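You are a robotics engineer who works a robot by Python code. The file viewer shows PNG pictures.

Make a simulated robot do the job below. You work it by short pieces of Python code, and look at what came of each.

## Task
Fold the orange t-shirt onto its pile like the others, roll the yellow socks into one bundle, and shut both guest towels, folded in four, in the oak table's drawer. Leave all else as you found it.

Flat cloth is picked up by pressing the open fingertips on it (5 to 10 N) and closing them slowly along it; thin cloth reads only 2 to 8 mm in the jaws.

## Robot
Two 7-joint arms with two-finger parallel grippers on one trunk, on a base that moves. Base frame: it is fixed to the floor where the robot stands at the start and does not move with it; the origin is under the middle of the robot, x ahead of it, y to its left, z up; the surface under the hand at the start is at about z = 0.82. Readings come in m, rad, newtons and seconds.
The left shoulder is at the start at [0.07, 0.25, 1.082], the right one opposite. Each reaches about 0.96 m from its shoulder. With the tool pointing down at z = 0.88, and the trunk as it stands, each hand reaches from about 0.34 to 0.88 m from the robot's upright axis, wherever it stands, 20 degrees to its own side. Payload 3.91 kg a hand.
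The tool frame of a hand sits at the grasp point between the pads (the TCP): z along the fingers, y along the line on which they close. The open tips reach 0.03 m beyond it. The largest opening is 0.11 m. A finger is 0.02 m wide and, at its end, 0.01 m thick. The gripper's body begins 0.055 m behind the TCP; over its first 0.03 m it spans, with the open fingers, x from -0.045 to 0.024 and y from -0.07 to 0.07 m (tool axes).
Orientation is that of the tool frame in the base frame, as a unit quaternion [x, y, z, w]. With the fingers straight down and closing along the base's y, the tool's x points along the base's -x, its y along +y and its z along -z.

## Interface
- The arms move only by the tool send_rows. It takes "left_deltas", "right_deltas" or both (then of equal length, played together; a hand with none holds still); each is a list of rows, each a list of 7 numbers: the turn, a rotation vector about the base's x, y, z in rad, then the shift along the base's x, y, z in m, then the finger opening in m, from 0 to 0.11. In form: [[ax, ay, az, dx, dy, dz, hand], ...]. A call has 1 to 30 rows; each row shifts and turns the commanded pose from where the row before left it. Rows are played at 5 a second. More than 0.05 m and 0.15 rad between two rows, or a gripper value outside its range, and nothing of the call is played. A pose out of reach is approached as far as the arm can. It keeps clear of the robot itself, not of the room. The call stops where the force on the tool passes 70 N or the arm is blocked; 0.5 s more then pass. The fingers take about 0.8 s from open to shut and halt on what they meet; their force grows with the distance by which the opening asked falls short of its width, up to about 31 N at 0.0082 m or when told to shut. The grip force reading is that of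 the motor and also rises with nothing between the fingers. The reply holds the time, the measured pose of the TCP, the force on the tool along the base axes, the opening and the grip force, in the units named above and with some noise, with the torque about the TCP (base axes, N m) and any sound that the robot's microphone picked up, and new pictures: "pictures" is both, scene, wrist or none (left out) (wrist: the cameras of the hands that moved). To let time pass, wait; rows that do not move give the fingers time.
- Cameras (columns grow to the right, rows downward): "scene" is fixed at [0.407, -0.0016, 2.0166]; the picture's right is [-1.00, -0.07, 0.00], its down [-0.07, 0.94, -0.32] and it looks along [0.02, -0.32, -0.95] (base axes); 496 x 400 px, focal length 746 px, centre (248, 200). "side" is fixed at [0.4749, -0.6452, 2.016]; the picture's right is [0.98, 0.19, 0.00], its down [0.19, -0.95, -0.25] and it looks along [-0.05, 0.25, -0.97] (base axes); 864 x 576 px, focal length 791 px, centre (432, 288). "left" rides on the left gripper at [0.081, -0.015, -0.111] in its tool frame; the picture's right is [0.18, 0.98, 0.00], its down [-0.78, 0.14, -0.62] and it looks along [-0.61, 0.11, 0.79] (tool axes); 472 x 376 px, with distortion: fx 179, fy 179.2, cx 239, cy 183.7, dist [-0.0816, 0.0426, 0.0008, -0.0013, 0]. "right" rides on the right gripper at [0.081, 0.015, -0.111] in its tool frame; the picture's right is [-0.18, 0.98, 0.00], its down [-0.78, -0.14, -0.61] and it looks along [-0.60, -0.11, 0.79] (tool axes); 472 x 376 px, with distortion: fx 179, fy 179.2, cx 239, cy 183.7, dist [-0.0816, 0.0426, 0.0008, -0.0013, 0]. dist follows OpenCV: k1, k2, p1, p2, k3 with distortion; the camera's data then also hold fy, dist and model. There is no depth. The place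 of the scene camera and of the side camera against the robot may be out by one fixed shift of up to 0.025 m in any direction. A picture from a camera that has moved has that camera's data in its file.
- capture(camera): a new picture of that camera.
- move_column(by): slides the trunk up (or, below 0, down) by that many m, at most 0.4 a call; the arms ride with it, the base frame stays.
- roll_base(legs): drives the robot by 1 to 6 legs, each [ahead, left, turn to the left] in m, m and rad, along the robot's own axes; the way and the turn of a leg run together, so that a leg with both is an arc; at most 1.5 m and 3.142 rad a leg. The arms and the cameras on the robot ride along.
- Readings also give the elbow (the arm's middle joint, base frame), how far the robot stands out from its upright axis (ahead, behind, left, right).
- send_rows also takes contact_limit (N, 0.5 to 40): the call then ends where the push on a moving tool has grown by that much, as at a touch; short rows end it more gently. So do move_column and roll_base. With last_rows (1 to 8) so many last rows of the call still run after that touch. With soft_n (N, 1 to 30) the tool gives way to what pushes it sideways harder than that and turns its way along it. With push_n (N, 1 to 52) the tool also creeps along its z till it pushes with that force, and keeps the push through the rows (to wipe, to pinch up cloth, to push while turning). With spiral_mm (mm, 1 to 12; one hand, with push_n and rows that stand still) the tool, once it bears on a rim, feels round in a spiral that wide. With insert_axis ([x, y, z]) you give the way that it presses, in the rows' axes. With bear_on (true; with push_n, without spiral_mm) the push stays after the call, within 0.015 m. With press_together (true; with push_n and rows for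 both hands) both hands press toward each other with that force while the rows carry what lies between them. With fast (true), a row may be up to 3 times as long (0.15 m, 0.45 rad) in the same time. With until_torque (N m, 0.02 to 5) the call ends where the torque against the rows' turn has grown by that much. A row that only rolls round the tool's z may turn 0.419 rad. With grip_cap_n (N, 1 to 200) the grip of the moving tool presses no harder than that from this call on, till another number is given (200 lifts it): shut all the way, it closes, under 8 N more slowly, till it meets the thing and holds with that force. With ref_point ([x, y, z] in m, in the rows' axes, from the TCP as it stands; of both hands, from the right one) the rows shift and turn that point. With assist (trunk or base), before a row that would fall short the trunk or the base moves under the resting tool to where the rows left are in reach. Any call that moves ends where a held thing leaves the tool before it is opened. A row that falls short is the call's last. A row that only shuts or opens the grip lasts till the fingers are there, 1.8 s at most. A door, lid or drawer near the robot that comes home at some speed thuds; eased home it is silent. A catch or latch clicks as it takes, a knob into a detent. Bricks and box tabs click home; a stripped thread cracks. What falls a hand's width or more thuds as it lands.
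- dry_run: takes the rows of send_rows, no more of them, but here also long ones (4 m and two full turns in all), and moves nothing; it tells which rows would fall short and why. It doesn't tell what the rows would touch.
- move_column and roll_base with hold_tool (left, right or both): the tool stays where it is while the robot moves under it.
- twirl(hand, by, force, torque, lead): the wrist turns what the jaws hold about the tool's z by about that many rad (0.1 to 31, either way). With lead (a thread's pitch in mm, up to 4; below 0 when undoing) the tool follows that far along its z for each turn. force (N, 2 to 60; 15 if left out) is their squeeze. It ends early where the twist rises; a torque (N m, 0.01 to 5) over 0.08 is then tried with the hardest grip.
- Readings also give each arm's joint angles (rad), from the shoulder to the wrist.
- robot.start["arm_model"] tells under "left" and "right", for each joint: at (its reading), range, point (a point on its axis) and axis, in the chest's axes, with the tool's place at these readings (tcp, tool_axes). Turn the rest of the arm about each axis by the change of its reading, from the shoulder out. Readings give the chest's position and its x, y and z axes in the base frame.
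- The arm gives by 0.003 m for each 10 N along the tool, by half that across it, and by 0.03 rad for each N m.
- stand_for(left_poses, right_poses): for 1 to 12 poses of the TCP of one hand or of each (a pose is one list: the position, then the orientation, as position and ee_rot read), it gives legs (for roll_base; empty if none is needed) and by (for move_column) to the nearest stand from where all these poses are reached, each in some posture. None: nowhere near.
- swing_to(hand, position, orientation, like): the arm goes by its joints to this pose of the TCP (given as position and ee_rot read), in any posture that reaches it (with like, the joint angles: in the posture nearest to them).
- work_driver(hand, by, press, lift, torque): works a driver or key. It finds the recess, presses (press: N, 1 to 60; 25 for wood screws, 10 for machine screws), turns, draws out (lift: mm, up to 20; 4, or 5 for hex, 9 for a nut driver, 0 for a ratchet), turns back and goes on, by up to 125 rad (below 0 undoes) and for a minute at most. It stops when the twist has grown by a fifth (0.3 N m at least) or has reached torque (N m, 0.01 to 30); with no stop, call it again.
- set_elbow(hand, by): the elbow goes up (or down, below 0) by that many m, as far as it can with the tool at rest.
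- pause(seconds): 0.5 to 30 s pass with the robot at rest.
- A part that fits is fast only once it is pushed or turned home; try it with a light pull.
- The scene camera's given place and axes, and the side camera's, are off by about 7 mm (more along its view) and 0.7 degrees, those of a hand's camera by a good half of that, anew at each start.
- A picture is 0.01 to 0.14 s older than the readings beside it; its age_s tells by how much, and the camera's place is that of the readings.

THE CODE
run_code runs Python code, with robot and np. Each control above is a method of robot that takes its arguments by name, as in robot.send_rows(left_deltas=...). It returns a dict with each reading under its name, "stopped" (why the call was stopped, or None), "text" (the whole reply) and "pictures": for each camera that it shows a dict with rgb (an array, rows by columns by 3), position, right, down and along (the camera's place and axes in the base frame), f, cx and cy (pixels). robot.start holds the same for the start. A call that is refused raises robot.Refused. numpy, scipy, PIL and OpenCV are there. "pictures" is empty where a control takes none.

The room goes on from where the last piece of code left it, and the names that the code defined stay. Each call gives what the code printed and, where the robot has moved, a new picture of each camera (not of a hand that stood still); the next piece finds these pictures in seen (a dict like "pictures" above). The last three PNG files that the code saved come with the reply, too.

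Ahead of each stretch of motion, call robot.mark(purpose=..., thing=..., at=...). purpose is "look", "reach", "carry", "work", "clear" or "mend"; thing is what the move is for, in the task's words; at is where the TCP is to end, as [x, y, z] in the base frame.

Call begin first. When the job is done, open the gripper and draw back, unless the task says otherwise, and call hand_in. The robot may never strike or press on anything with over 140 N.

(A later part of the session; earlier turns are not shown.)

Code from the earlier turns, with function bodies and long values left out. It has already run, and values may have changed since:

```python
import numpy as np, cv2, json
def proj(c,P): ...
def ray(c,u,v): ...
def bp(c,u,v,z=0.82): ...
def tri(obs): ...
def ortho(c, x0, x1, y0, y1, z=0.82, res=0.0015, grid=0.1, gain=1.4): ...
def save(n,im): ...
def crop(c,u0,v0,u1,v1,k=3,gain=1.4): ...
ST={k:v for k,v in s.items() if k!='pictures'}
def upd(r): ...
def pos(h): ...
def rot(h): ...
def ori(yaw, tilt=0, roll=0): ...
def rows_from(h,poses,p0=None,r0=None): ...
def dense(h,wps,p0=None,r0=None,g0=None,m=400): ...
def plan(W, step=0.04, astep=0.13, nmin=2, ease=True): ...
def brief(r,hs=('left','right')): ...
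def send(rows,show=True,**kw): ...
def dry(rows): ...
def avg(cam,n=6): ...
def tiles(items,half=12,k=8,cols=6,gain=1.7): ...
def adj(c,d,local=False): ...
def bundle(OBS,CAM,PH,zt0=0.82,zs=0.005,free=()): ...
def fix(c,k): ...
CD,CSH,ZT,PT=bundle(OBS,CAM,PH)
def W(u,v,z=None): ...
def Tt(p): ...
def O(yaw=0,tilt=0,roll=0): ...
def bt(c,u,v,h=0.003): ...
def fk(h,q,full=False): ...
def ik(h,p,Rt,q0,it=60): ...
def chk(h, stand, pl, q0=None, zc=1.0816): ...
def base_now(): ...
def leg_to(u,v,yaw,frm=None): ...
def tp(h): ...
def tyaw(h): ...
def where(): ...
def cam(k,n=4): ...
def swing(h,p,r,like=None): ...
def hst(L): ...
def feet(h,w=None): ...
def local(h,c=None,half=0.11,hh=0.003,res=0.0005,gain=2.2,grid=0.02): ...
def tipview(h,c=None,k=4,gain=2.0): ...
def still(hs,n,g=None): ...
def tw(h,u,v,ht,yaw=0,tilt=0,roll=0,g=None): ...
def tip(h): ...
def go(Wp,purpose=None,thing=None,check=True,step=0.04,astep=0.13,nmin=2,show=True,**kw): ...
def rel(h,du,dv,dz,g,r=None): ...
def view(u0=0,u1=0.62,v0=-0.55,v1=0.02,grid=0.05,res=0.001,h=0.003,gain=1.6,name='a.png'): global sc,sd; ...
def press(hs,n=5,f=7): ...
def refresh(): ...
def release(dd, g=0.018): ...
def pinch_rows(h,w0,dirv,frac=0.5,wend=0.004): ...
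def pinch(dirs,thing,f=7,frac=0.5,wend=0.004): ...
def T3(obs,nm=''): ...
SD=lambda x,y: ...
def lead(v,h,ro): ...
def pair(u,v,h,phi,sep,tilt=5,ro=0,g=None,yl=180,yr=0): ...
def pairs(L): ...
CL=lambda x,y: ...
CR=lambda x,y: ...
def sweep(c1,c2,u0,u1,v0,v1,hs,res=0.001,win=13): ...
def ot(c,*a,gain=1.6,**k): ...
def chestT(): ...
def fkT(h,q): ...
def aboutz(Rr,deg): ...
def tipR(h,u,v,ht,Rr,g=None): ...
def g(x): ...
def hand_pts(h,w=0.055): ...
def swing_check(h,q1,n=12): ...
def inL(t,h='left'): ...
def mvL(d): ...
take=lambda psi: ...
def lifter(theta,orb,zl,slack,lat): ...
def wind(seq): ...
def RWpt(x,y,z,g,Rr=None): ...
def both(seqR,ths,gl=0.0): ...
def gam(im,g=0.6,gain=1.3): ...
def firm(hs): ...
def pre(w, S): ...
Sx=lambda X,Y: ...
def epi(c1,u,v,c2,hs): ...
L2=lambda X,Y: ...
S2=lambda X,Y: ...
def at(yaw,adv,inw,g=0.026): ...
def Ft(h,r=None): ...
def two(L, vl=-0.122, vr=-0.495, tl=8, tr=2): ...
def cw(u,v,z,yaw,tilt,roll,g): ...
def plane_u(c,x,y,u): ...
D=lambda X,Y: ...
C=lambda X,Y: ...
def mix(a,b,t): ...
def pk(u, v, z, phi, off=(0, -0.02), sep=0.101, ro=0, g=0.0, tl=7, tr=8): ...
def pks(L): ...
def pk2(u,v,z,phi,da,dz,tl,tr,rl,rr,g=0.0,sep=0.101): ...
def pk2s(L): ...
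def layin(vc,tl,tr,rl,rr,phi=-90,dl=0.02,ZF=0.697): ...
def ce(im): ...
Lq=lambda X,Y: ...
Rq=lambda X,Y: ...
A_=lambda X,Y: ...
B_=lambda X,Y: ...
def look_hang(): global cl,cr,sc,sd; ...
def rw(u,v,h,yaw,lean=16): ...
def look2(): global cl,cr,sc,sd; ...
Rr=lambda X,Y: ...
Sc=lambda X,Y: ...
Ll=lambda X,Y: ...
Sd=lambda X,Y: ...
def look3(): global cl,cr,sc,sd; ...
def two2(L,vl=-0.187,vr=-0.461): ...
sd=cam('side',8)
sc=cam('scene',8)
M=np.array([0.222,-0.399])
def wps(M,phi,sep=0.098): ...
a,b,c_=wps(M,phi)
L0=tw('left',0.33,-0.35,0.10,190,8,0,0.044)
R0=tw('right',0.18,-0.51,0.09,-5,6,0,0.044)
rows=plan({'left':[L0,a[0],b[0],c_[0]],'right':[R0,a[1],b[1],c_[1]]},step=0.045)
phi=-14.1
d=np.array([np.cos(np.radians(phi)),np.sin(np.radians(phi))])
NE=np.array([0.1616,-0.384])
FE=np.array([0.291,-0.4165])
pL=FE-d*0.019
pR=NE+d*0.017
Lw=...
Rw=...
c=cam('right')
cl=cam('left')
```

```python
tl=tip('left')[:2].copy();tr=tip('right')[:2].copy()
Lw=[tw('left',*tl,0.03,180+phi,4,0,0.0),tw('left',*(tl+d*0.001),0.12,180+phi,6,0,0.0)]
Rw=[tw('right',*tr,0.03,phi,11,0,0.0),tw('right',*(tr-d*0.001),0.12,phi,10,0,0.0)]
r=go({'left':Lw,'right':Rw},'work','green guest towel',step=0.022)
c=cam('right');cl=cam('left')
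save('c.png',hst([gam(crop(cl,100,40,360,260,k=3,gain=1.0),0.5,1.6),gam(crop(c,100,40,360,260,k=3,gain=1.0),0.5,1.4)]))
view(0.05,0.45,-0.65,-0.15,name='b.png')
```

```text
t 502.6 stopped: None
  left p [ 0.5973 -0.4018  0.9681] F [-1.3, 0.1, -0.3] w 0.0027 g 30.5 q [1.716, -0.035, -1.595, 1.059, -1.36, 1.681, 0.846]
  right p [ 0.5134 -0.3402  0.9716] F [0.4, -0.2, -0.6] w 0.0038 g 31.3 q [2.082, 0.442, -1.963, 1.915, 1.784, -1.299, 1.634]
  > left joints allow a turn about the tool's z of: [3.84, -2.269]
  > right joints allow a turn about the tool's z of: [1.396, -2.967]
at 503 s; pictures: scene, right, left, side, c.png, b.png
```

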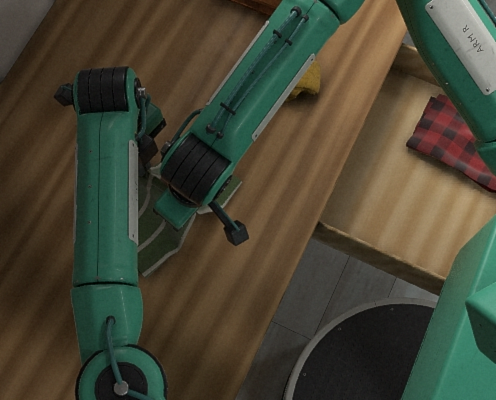

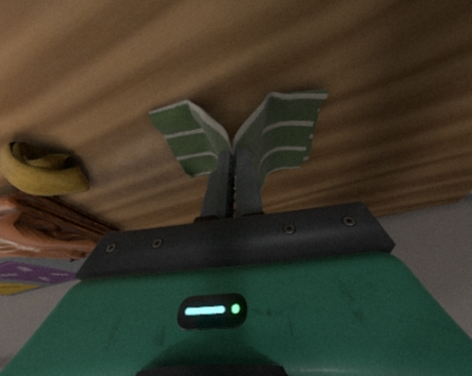

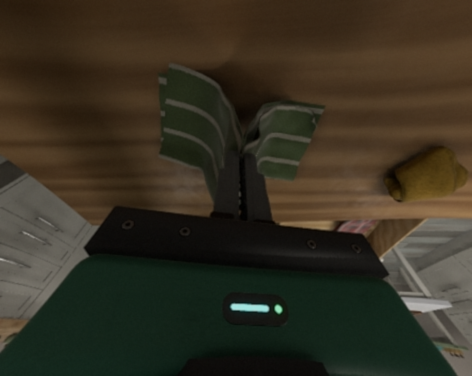

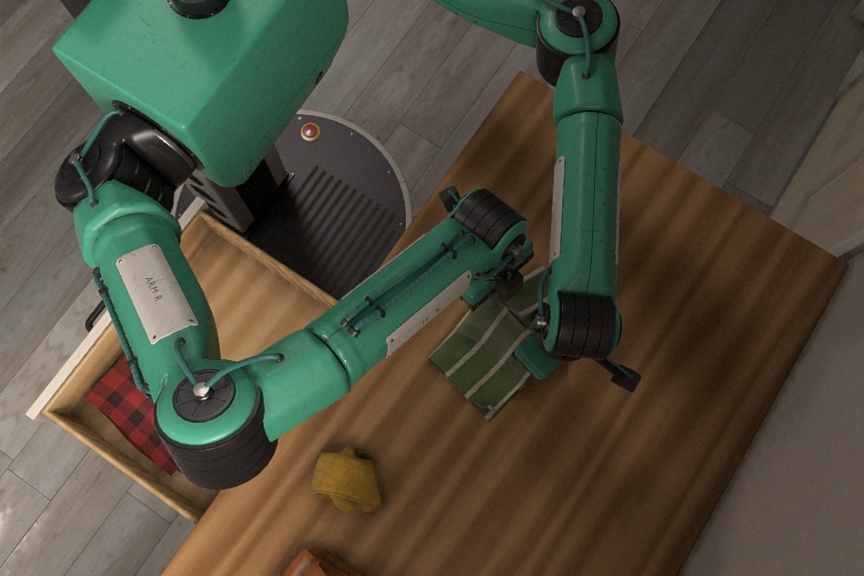

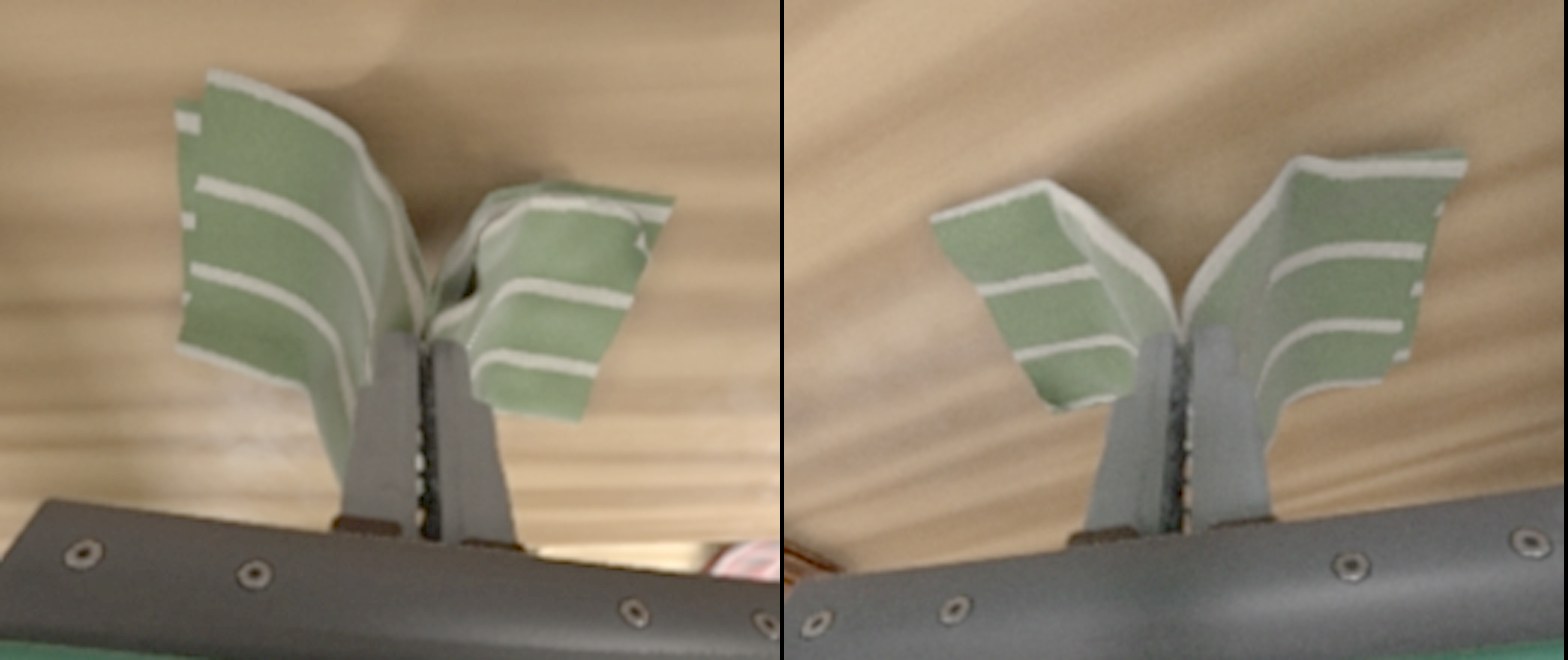

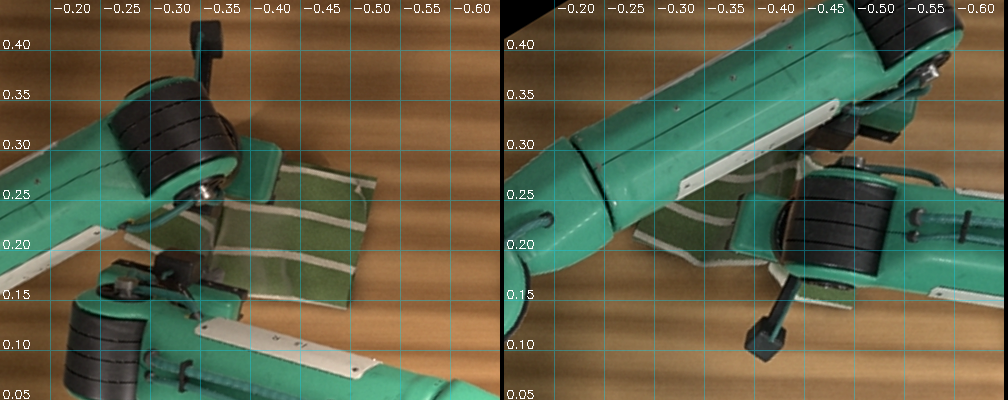

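```python
cl=cam('left',12)
save('c.png',gam(crop(cl,205,90,285,170,k=10,gain=1.0),0.55,2.2))
```

```text
at 503 s; pictures: c.png
```

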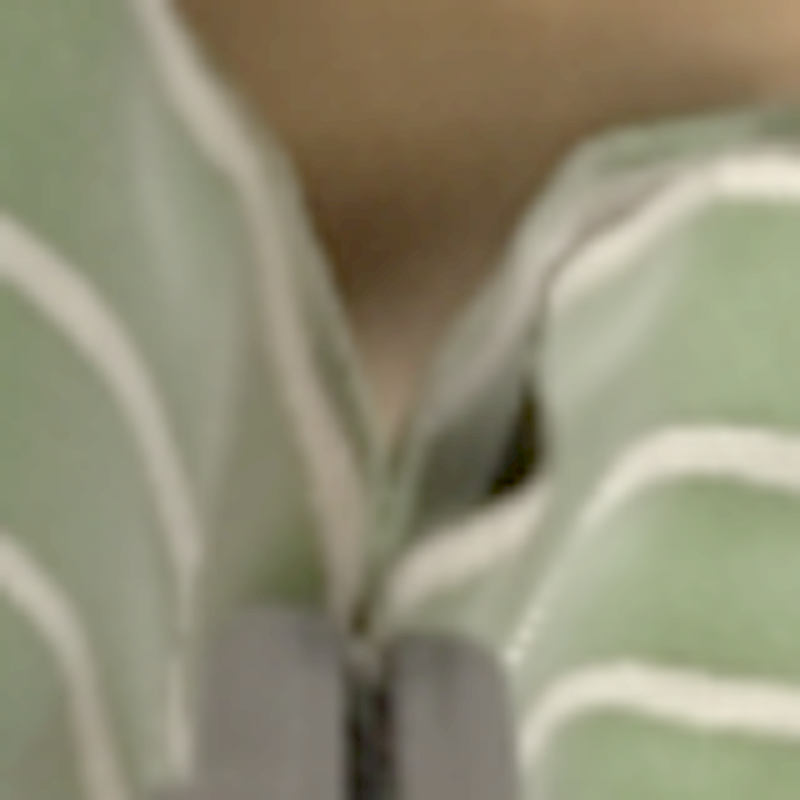

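```python
sep=np.linalg.norm(tip('left')[:2]-tip('right')[:2]);print(sep)
S4=(-0.37,-0.17,-70);vc=-0.605
def laypath(vc,sep):
    return [(-0.05,vc,ZT+0.255,-90,0,0,7,11,0,4,0.0,sep),
            (-0.045,vc,0.97,-90,0,0,7,11,0,8,0.0,sep),
            (-0.045,vc,0.902,-90,0,0,7,12,2,10,0.0,sep),
            (-0.072,vc,0.886,-90,0,0,7,12,6,12,0.0,sep),
            (-0.115,vc,0.857,-90,0,0,7,12,10,14,0.0,sep),
            (-0.150,vc,0.825,-90,0,0,7,12,13,15,0.0,sep),
            (-0.190,vc,0.795,-90,0,0,7,12,15,16,0.0,sep),
            (-0.225,vc,0.765,-90,0,0,7,12,17,17,0.0,sep),
            (-0.245,vc,0.748,-90,0,0,7,12,17,17,0.0,sep)]
P=pk2s(laypath(vc,sep))
upL=tw('left',*(tl+d*0.001),0.205,180+phi,7,0,0.0);upR=tw('right',*(tr-d*0.001),0.205,phi,10,0,0.0)
Wp={'left':[upL]+[pre(w,S4) for w in P['left']],'right':[upR]+[pre(w,S4) for w in P['right']]}
print(Tt(Wp['left'][1][0]),Tt(Wp['right'][1][0]))
def longrows(Wp): return {h+'_deltas':rows_from(h,w) for h,w in Wp.items()}
print(robot.dry_run(**longrows(Wp))['text'])
print(leg_to(*S4), Tt([0,0,0]))
```

```text
0.09604018891094704
[ 0.20296824 -0.17953457  1.10777638] [ 0.10286308 -0.14646062  1.11037708]
every row is in reach
[-0.09741042949507825, 0.12642791424964603, -1.2318443573819515] [-0.42753318 -0.26062658  0.        ]
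at 503 s; pictures: scene, side
```

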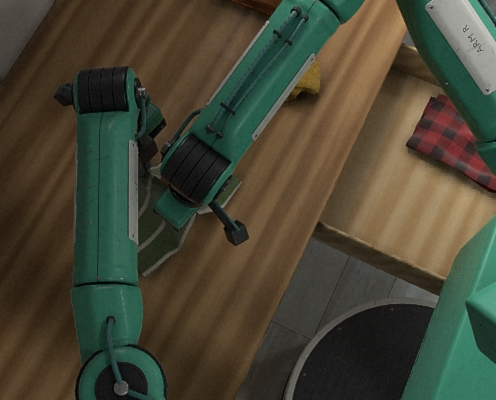

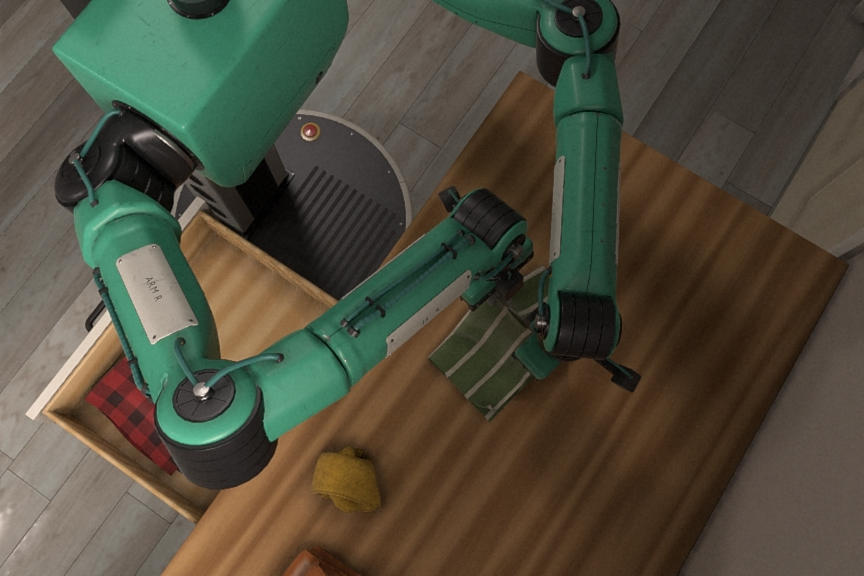

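```python
S4=(-0.36,-0.17,-70)
Wp={'left':[upL]+[pre(w,S4) for w in P['left']],'right':[upR]+[pre(w,S4) for w in P['right']]}
t=robot.dry_run(**longrows(Wp))['text'];print(t);assert 'every row' in t
r=go({h:w[:2] for h,w in Wp.items()},'carry','green guest towel',step=0.028)
c=cam('right');cl=cam('left');sd=cam('side')
save('c.png',hst([gam(crop(cl,130,20,340,220,k=3,gain=1.0),0.5,1.6),gam(crop(c,130,20,340,220,k=3,gain=1.0),0.5,1.4)]))
im=np.ascontiguousarray(gam(sd['rgb']))
for S,col in((base_now(),(0,255,0)),(S4,(255,0,0))):
    pts=proj(sd,[W(S[0]+0.3*np.cos(a),S[1]+0.3*np.sin(a),0.15) for a in np.linspace(0,6.3,40)])
    cv2.polylines(im,[np.int32(pts)],True,col,1)
save('b.png',im)
```

```text
every row is in reach
t 506.9 stopped: None
  left p [ 0.6095 -0.1657  1.108 ] F [-0.7, -0.1, -0.5] w 0.0027 g 31.1 q [2.039, 0.513, -1.672, 1.581, -1.082, 1.785, 0.737]
  right p [ 0.5278 -0.0985  1.1096] F [0.4, 0.0, -0.5] w 0.0038 g 31.0 q [2.258, -0.049, -1.721, 1.559, 2.056, -1.415, 1.871]
  > left joints allow a turn about the tool's z of: [3.84, -2.618]
  > right joints allow a turn about the tool's z of: [1.222, -3.491]
at 508 s; pictures: scene, right, left, side, c.png, b.png
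```

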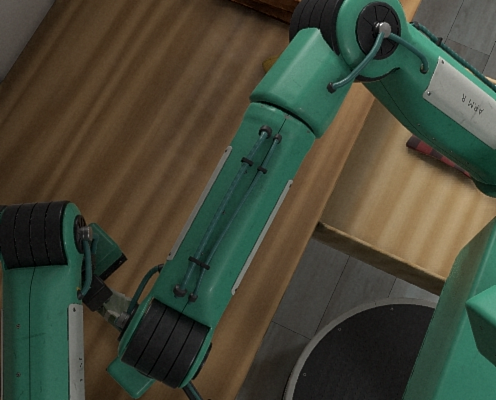

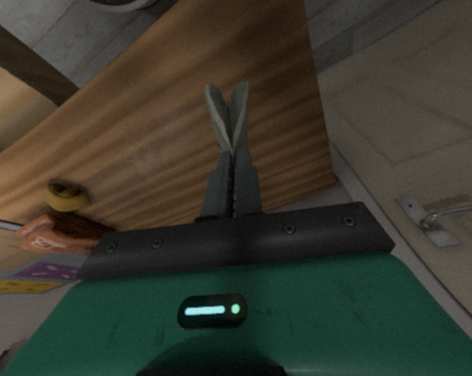

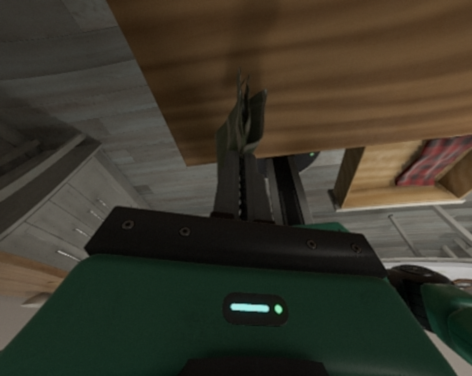

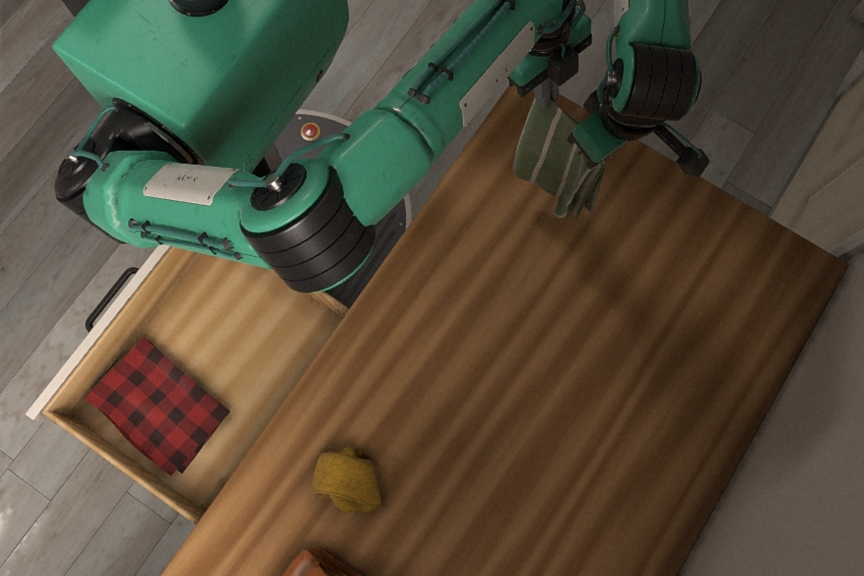

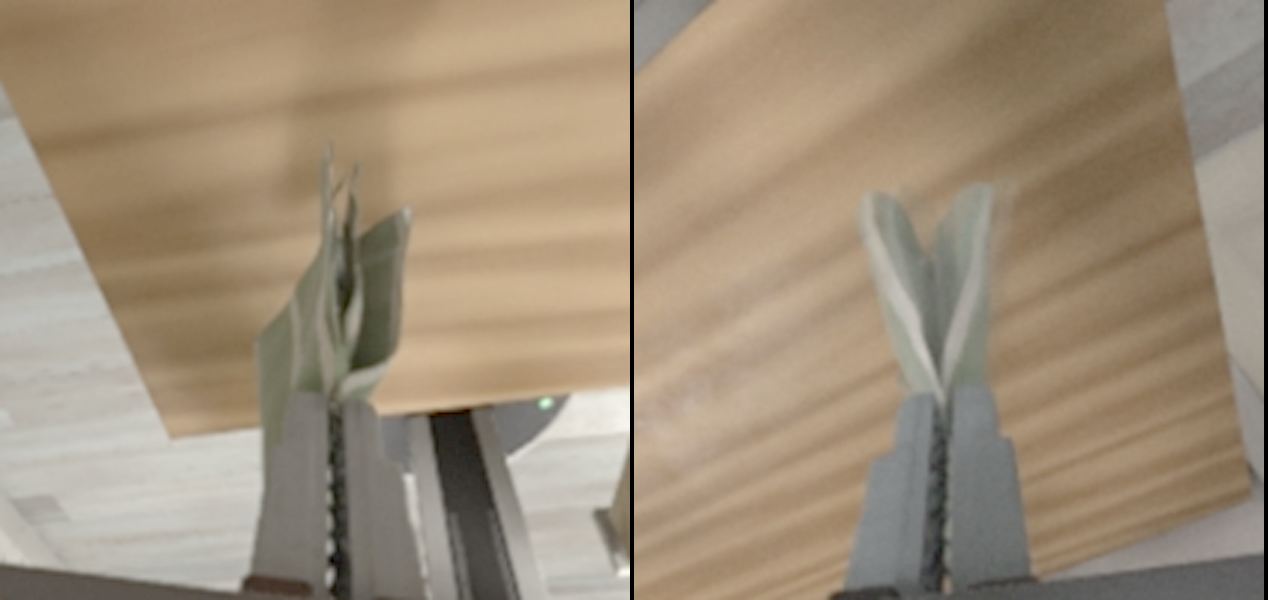

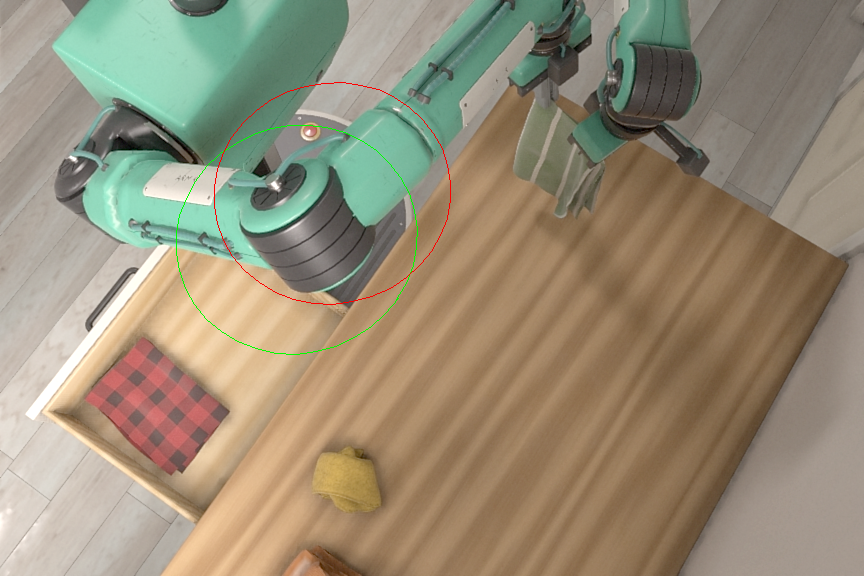

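```python
robot.mark(purpose='carry',thing='green guest towel',at=P['left'][0][0].tolist())
r=upd(robot.roll_base(legs=[leg_to(*S4)]));print(r['stopped']);where()
print(tip('left'),tip('right'),ST['left_width'],ST['right_width'])
c=cam('right');cl=cam('left');sd=cam('side');sc=cam('scene')
save('c.png',hst([gam(crop(cl,130,20,340,220,k=3,gain=1.0),0.5,1.6),gam(crop(c,130,20,340,220,k=3,gain=1.0),0.5,1.4)]))
```

```text
None
base [ -0.36   -0.171 -69.608] chest z 1.0852
  left uvz [-0.0473 -0.655   1.1081] yaw 90 zaxis [-0.    0.12 -0.99] w 0.0027 elbow [ 0.18 -0.39  1.25]
  right uvz [-0.0511 -0.5495  1.1098] yaw -90 zaxis [ 0.07 -0.19 -0.98] w 0.0034 elbow [-0.43 -0.6   1.34]
[-0.04735715 -0.65125794  0.25533412] [-0.04890312 -0.55528022  0.25443967] 0.0027 0.0034
at 513 s; pictures: scene, right, left, side, c.png
```

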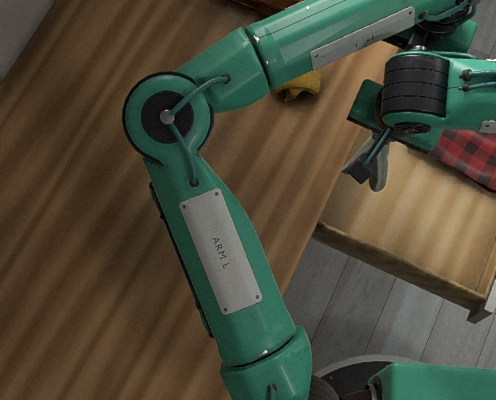

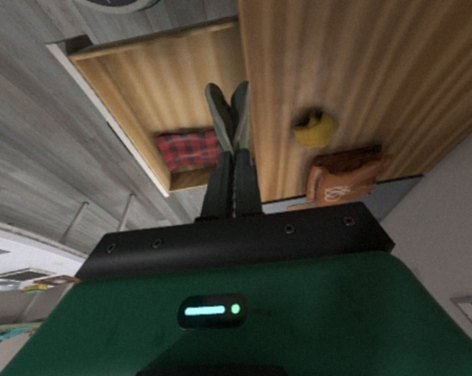

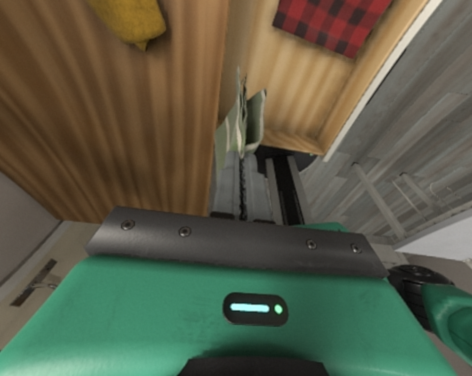

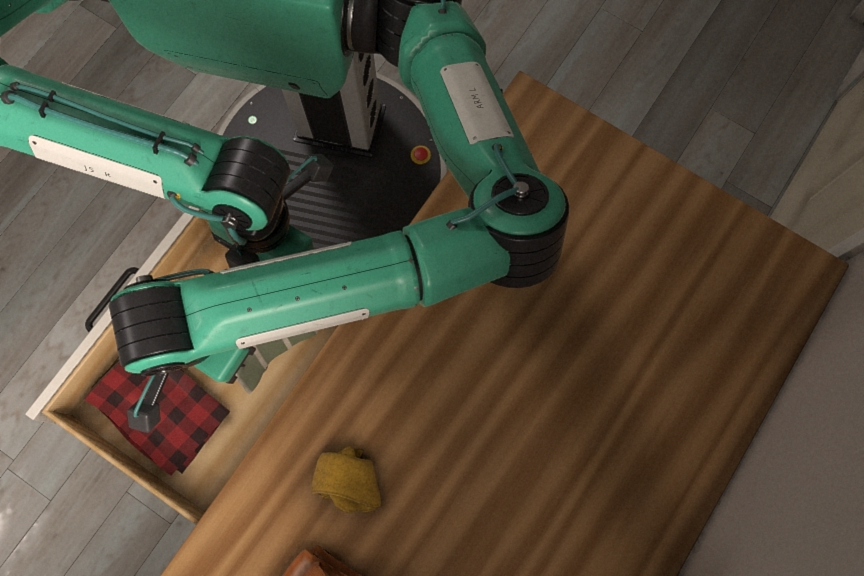

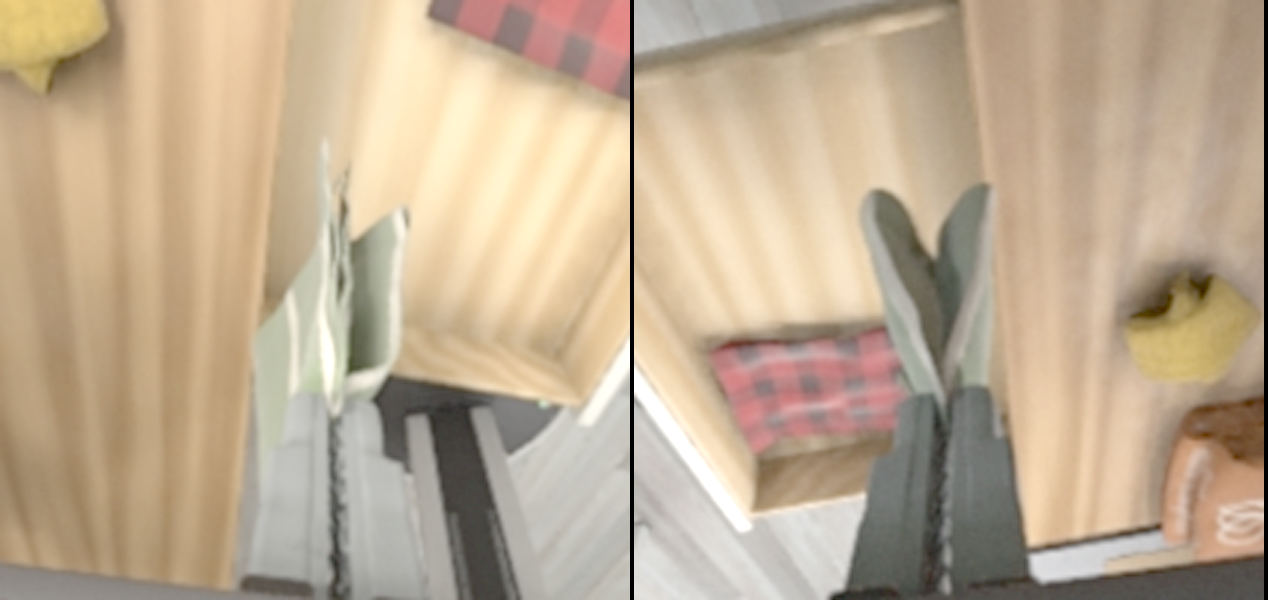

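```python
L1=[(-0.052,-0.610,1.0,-90,0,0,7,11,0,7,0.0,sep),(-0.046,-0.617,0.94,-90,0,0,7,12,1,9,0.0,sep),(-0.038,-0.620,0.897,-90,0,0,7,12,2,10,0.0,sep)]
L2=[(-0.065,-0.612,0.881,-90,0,0,7,12,6,12,0.0,sep),
    (-0.115,-0.604,0.860,-90,0,0,7,12,10,14,0.0,sep),
    (-0.155,-0.602,0.828,-90,0,0,7,12,13,15,0.0,sep),
    (-0.195,-0.602,0.795,-90,0,0,7,12,15,16,0.0,sep),
    (-0.228,-0.602,0.765,-90,0,0,7,12,17,17,0.0,sep),
    (-0.247,-0.602,0.748,-90,0,0,7,12,17,17,0.0,sep)]
t=robot.dry_run(**longrows(pk2s(L1+L2)))['text'];print(t);assert 'every row' in t
r=go(pk2s(L1),'carry','green guest towel',step=0.026)
c=cam('right');cl=cam('left');sd=cam('side');sc=cam('scene')
save('c.png',hst([gam(crop(cl,130,20,340,220,k=3,gain=1.0),0.6,1.3),gam(crop(c,130,20,340,220,k=3,gain=1.0),0.6,1.3)]))
```

```text
every row is in reach
t 515.5 stopped: None
  left p [ 0.2087 -0.5248  0.9238] F [-0.1, 2.0, -0.2] w 0.0027 g 31.4 q [1.81, 0.52, -1.819, 1.677, -1.326, 1.534, 0.754]
  right p [ 0.2441 -0.4254  0.9261] F [-0.1, -1.0, -0.4] w 0.0034 g 31.1 q [2.056, -0.087, -1.951, 1.723, 1.737, -1.058, 2.089]
  > left joints allow a turn about the tool's z of: [3.665, -2.269]
  > right joints allow a turn about the tool's z of: [1.047, -5.061]
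at 516 s; pictures: scene, right, left, side, c.png
```

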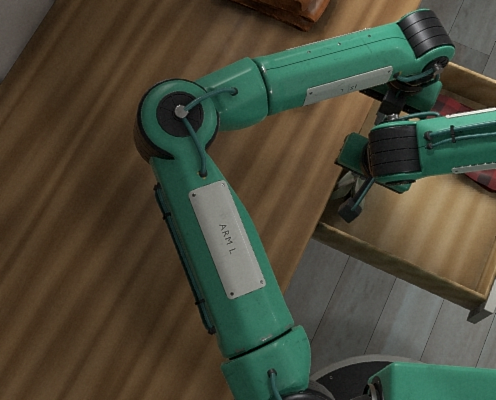

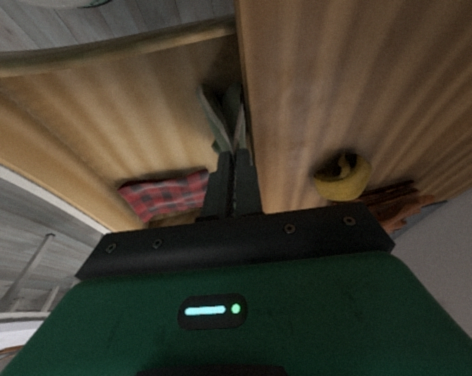

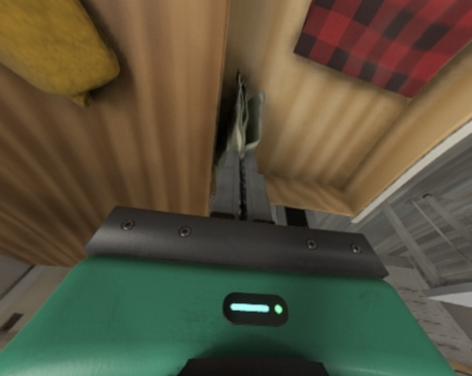

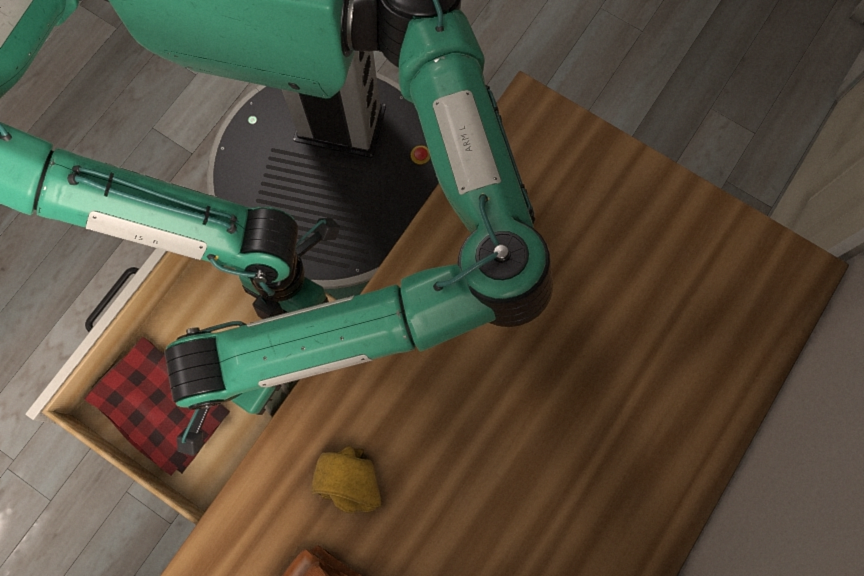

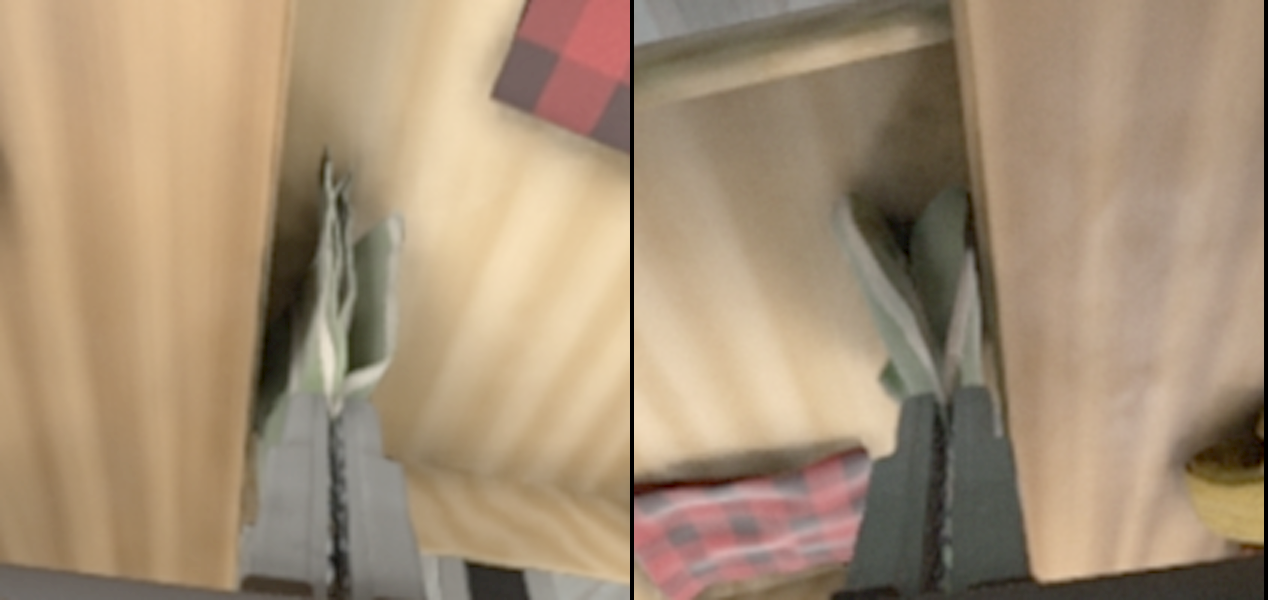

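```python
r=go(pk2s(L2[:3]),'carry','green guest towel',step=0.018)
c=cam('right');cl=cam('left');sd=cam('side');sc=cam('scene')
save('c.png',hst([gam(crop(cl,110,20,340,220,k=3,gain=1.0),0.6,1.3),gam(crop(c,130,20,360,220,k=3,gain=1.0),0.6,1.3)]))
hh=0.706-ZT
save('a.png',hst([ot(x,-0.22,0.03,-0.76,-0.48,h=hh,res=0.0006,grid=0.02,gain=1.8) for x in(cl,c,sc)]))
```

```text
t 519.0 stopped: None
  left p [ 0.1021 -0.4648  0.8543] F [0.0, 2.0, -0.4] w 0.0027 g 31.3 q [1.745, 0.22, -1.895, 1.702, -1.431, 1.524, 1.068]
  right p [ 0.1401 -0.365   0.8566] F [-0.1, -1.5, -0.4] w 0.0034 g 30.9 q [2.042, 0.089, -2.117, 2.143, 1.325, -0.885, 2.461]
  > left joints allow a turn about the tool's z of: [4.014, -1.92]
  > right joints allow a turn about the tool's z of: [0.698, -4.363]
at 519 s; pictures: scene, right, left, side, c.png, a.png
```

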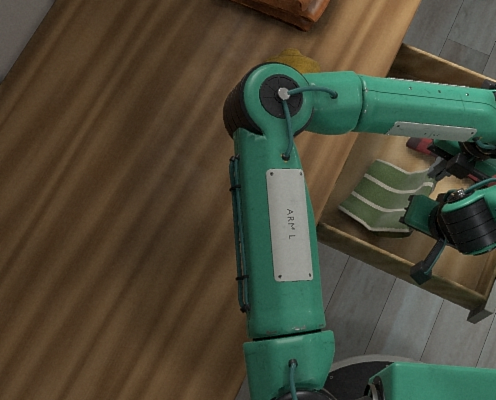

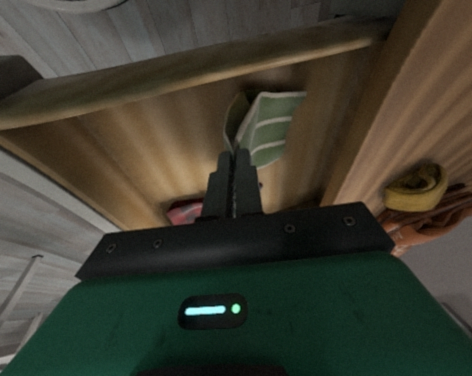

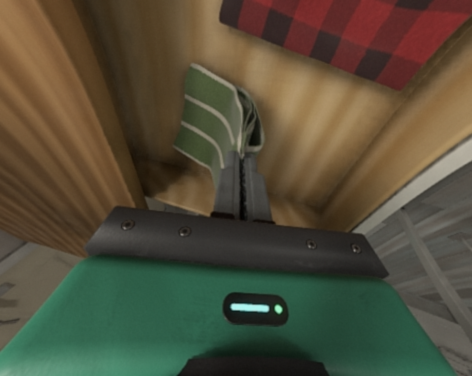

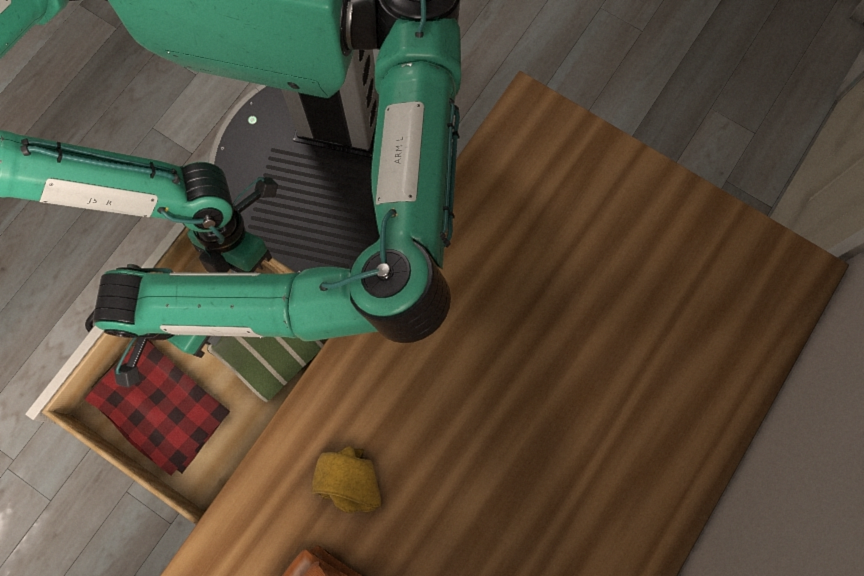

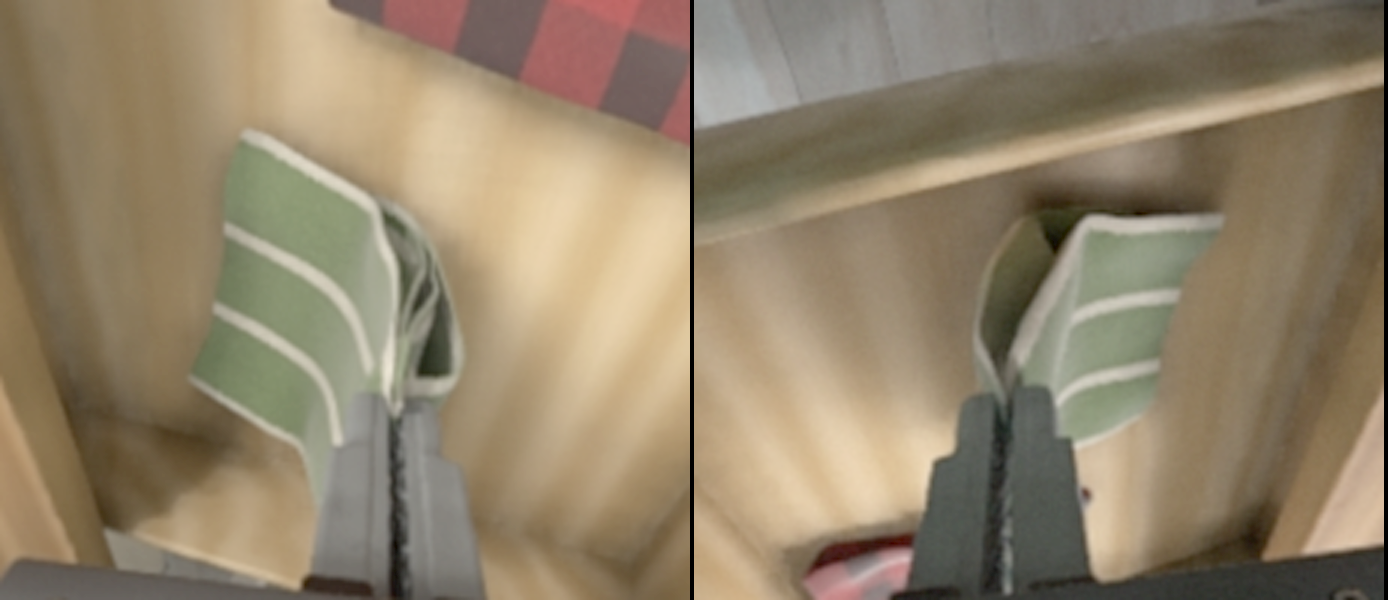

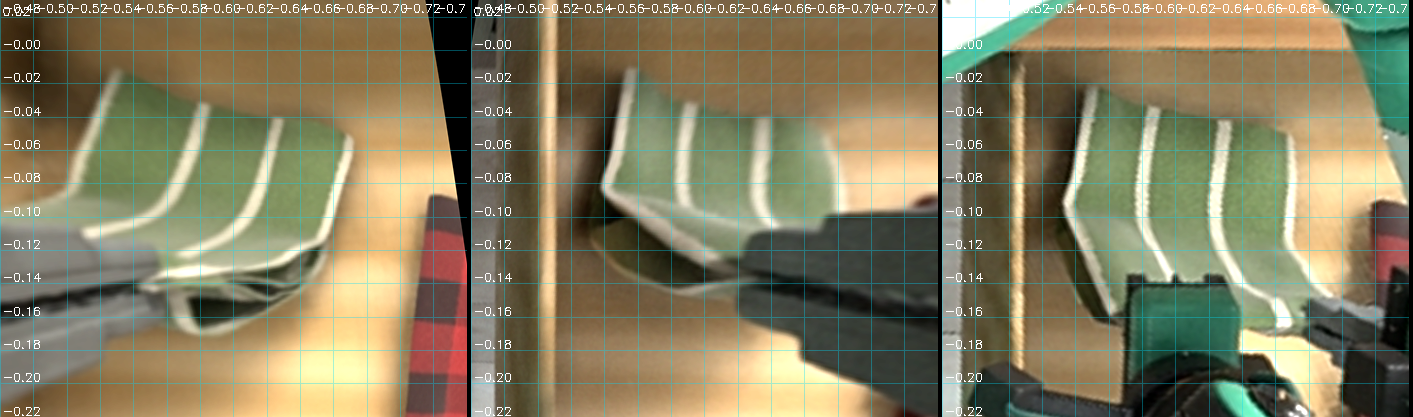

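```python
r=go(pk2s(L2[3:]),'carry','green guest towel',step=0.018)
c=cam('right');cl=cam('left');sd=cam('side');sc=cam('scene')
save('c.png',hst([gam(crop(cl,90,20,340,220,k=3,gain=1.0),0.6,1.3),gam(crop(c,130,20,380,220,k=3,gain=1.0),0.6,1.3)]))
save('a.png',hst([ot(x,-0.32,0.01,-0.74,-0.48,h=hh,res=0.0006,grid=0.02,gain=1.8) for x in(cl,c,sc)]))
print(tip('left'),tip('right'))
```

```text
t 521.3 stopped: None
  left p [ 0.013  -0.4278  0.7738] F [-0.2, 1.9, -0.1] w 0.0027 g 31.1 q [1.616, -0.052, -1.967, 1.546, -1.51, 1.499, 1.203]
  right p [ 0.0531 -0.3307  0.7764] F [0.0, -1.3, -0.3] w 0.0034 g 31.2 q [1.695, 0.379, -2.136, 2.323, 0.883, -1.075, 2.492]
  > left joints allow a turn about the tool's z of: [4.189, -1.745]
  > right joints allow a turn about the tool's z of: [1.745, -6.109]
[-0.24816773 -0.64986278 -0.07763075] [-0.24709055 -0.55406201 -0.07769762]
at 521 s; pictures: scene, right, left, side, c.png, a.png
```

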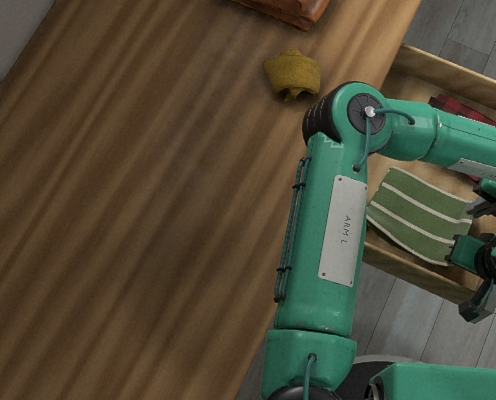

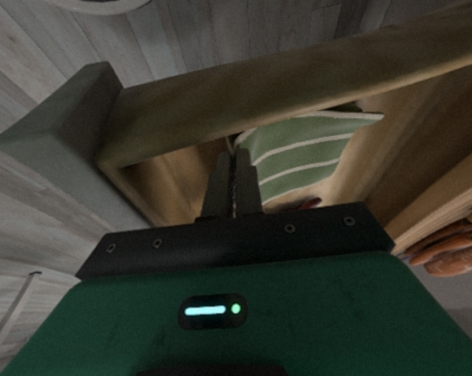

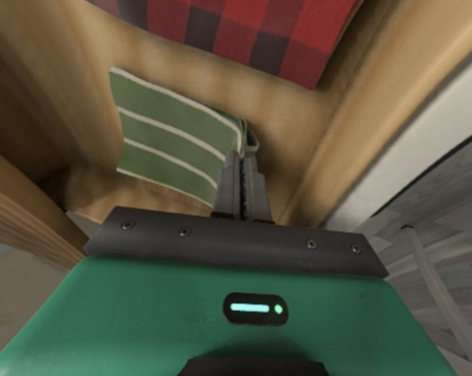

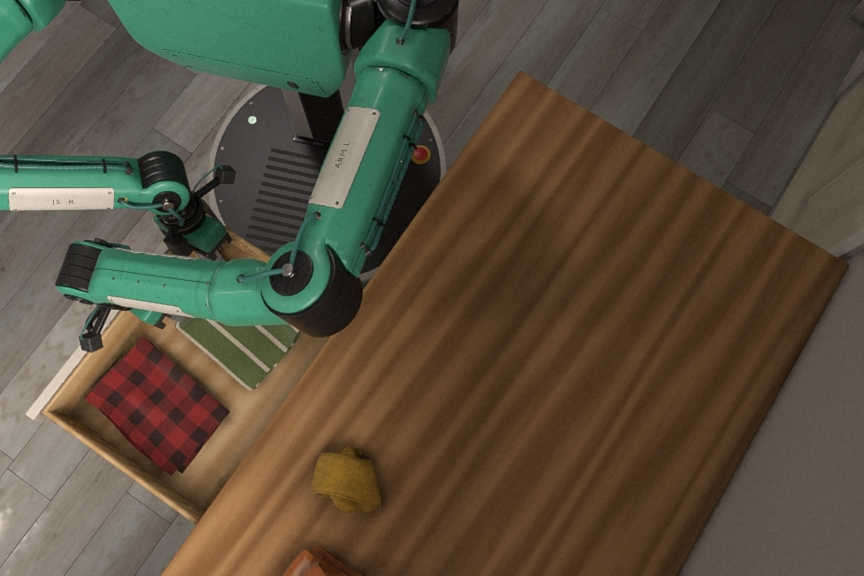

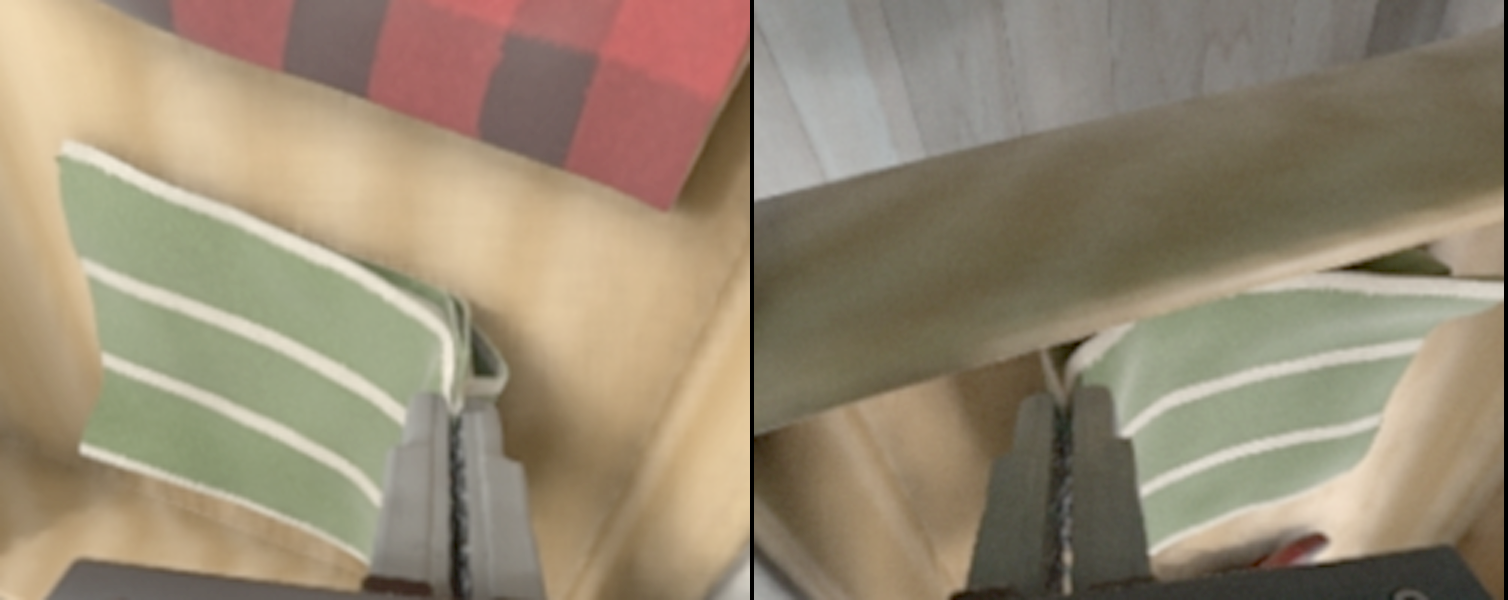

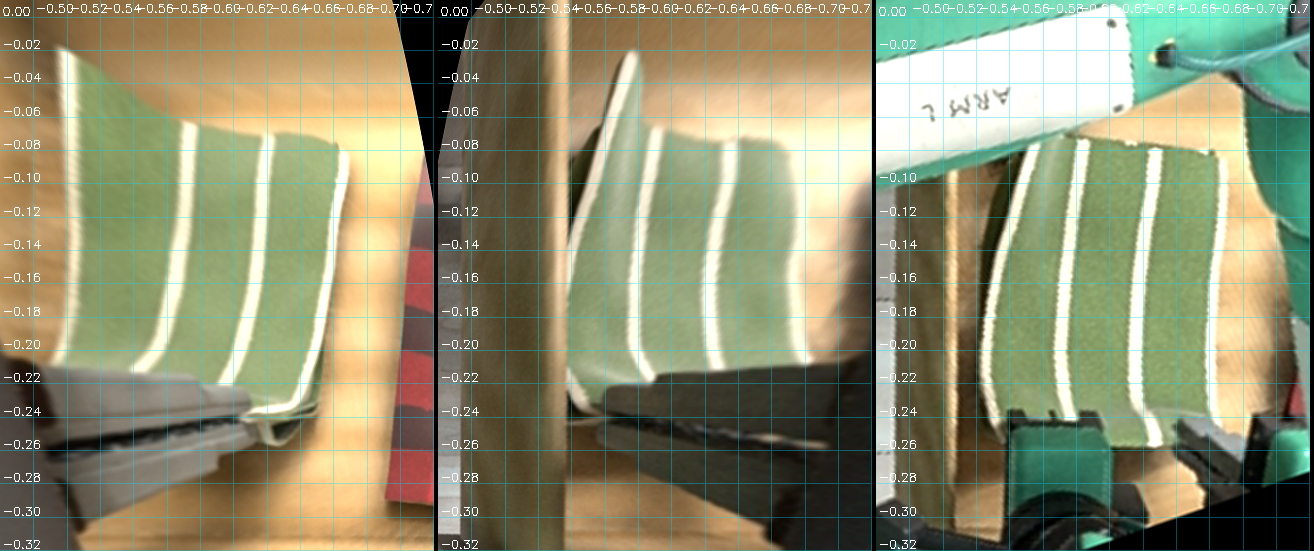

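```python
L3=[(-0.255,-0.602,0.772,-90,0,0,7,12,17,17,0.016,sep+0.002),
    (-0.274,-0.602,0.808,-90,0,0,8,12,14,16,0.016,sep+0.006),
    (-0.280,-0.602,0.865,-90,0,0,9,12,10,14,0.016,sep+0.03)]
t=robot.dry_run(**longrows(pk2s(L3)))['text'];print(t);assert 'every row' in t
robot.mark(purpose='clear',thing='green guest towel',at=pk2s(L3)['left'][-1][0].tolist())
release({'left':[0,0,0.002],'right':[0,0,0.002]},g=0.016)
r=go(pk2s(L3),step=0.02)
c=cam('right');cl=cam('left');sd=cam('side');sc=cam('scene')
save('c.png',hst([gam(crop(cl,90,20,340,220,k=3,gain=1.0),0.6,1.3),gam(crop(c,130,20,380,220,k=3,gain=1.0),0.6,1.3)]))
save('a.png',hst([ot(x,-0.32,0.01,-0.74,-0.48,h=hh,res=0.0006,grid=0.02,gain=1.8) for x in(cl,c,sc)]))
```

```text
every row is in reach
released [('left', 0.0156, 0.1), ('right', 0.0156, 0.0)]
t 525.2 stopped: None
  left p [-0.0193 -0.4325  0.8915] F [-0.7, 0.7, -0.3] w 0.0156 g 0.1 q [1.742, -0.033, -1.782, 1.511, -1.314, 1.593, 1.122]
  right p [ 0.0307 -0.3049  0.8939] F [0.4, -0.1, -0.4] w 0.0156 g 0.0 q [1.977, 0.459, -1.976, 2.48, 1.272, -1.127, 2.412]
  > left joints allow a turn about the tool's z of: [4.014, -1.92]
  > right joints allow a turn about the tool's z of: [0.698, -6.109]
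at 525 s; pictures: scene, right, left, side, c.png, a.png
```

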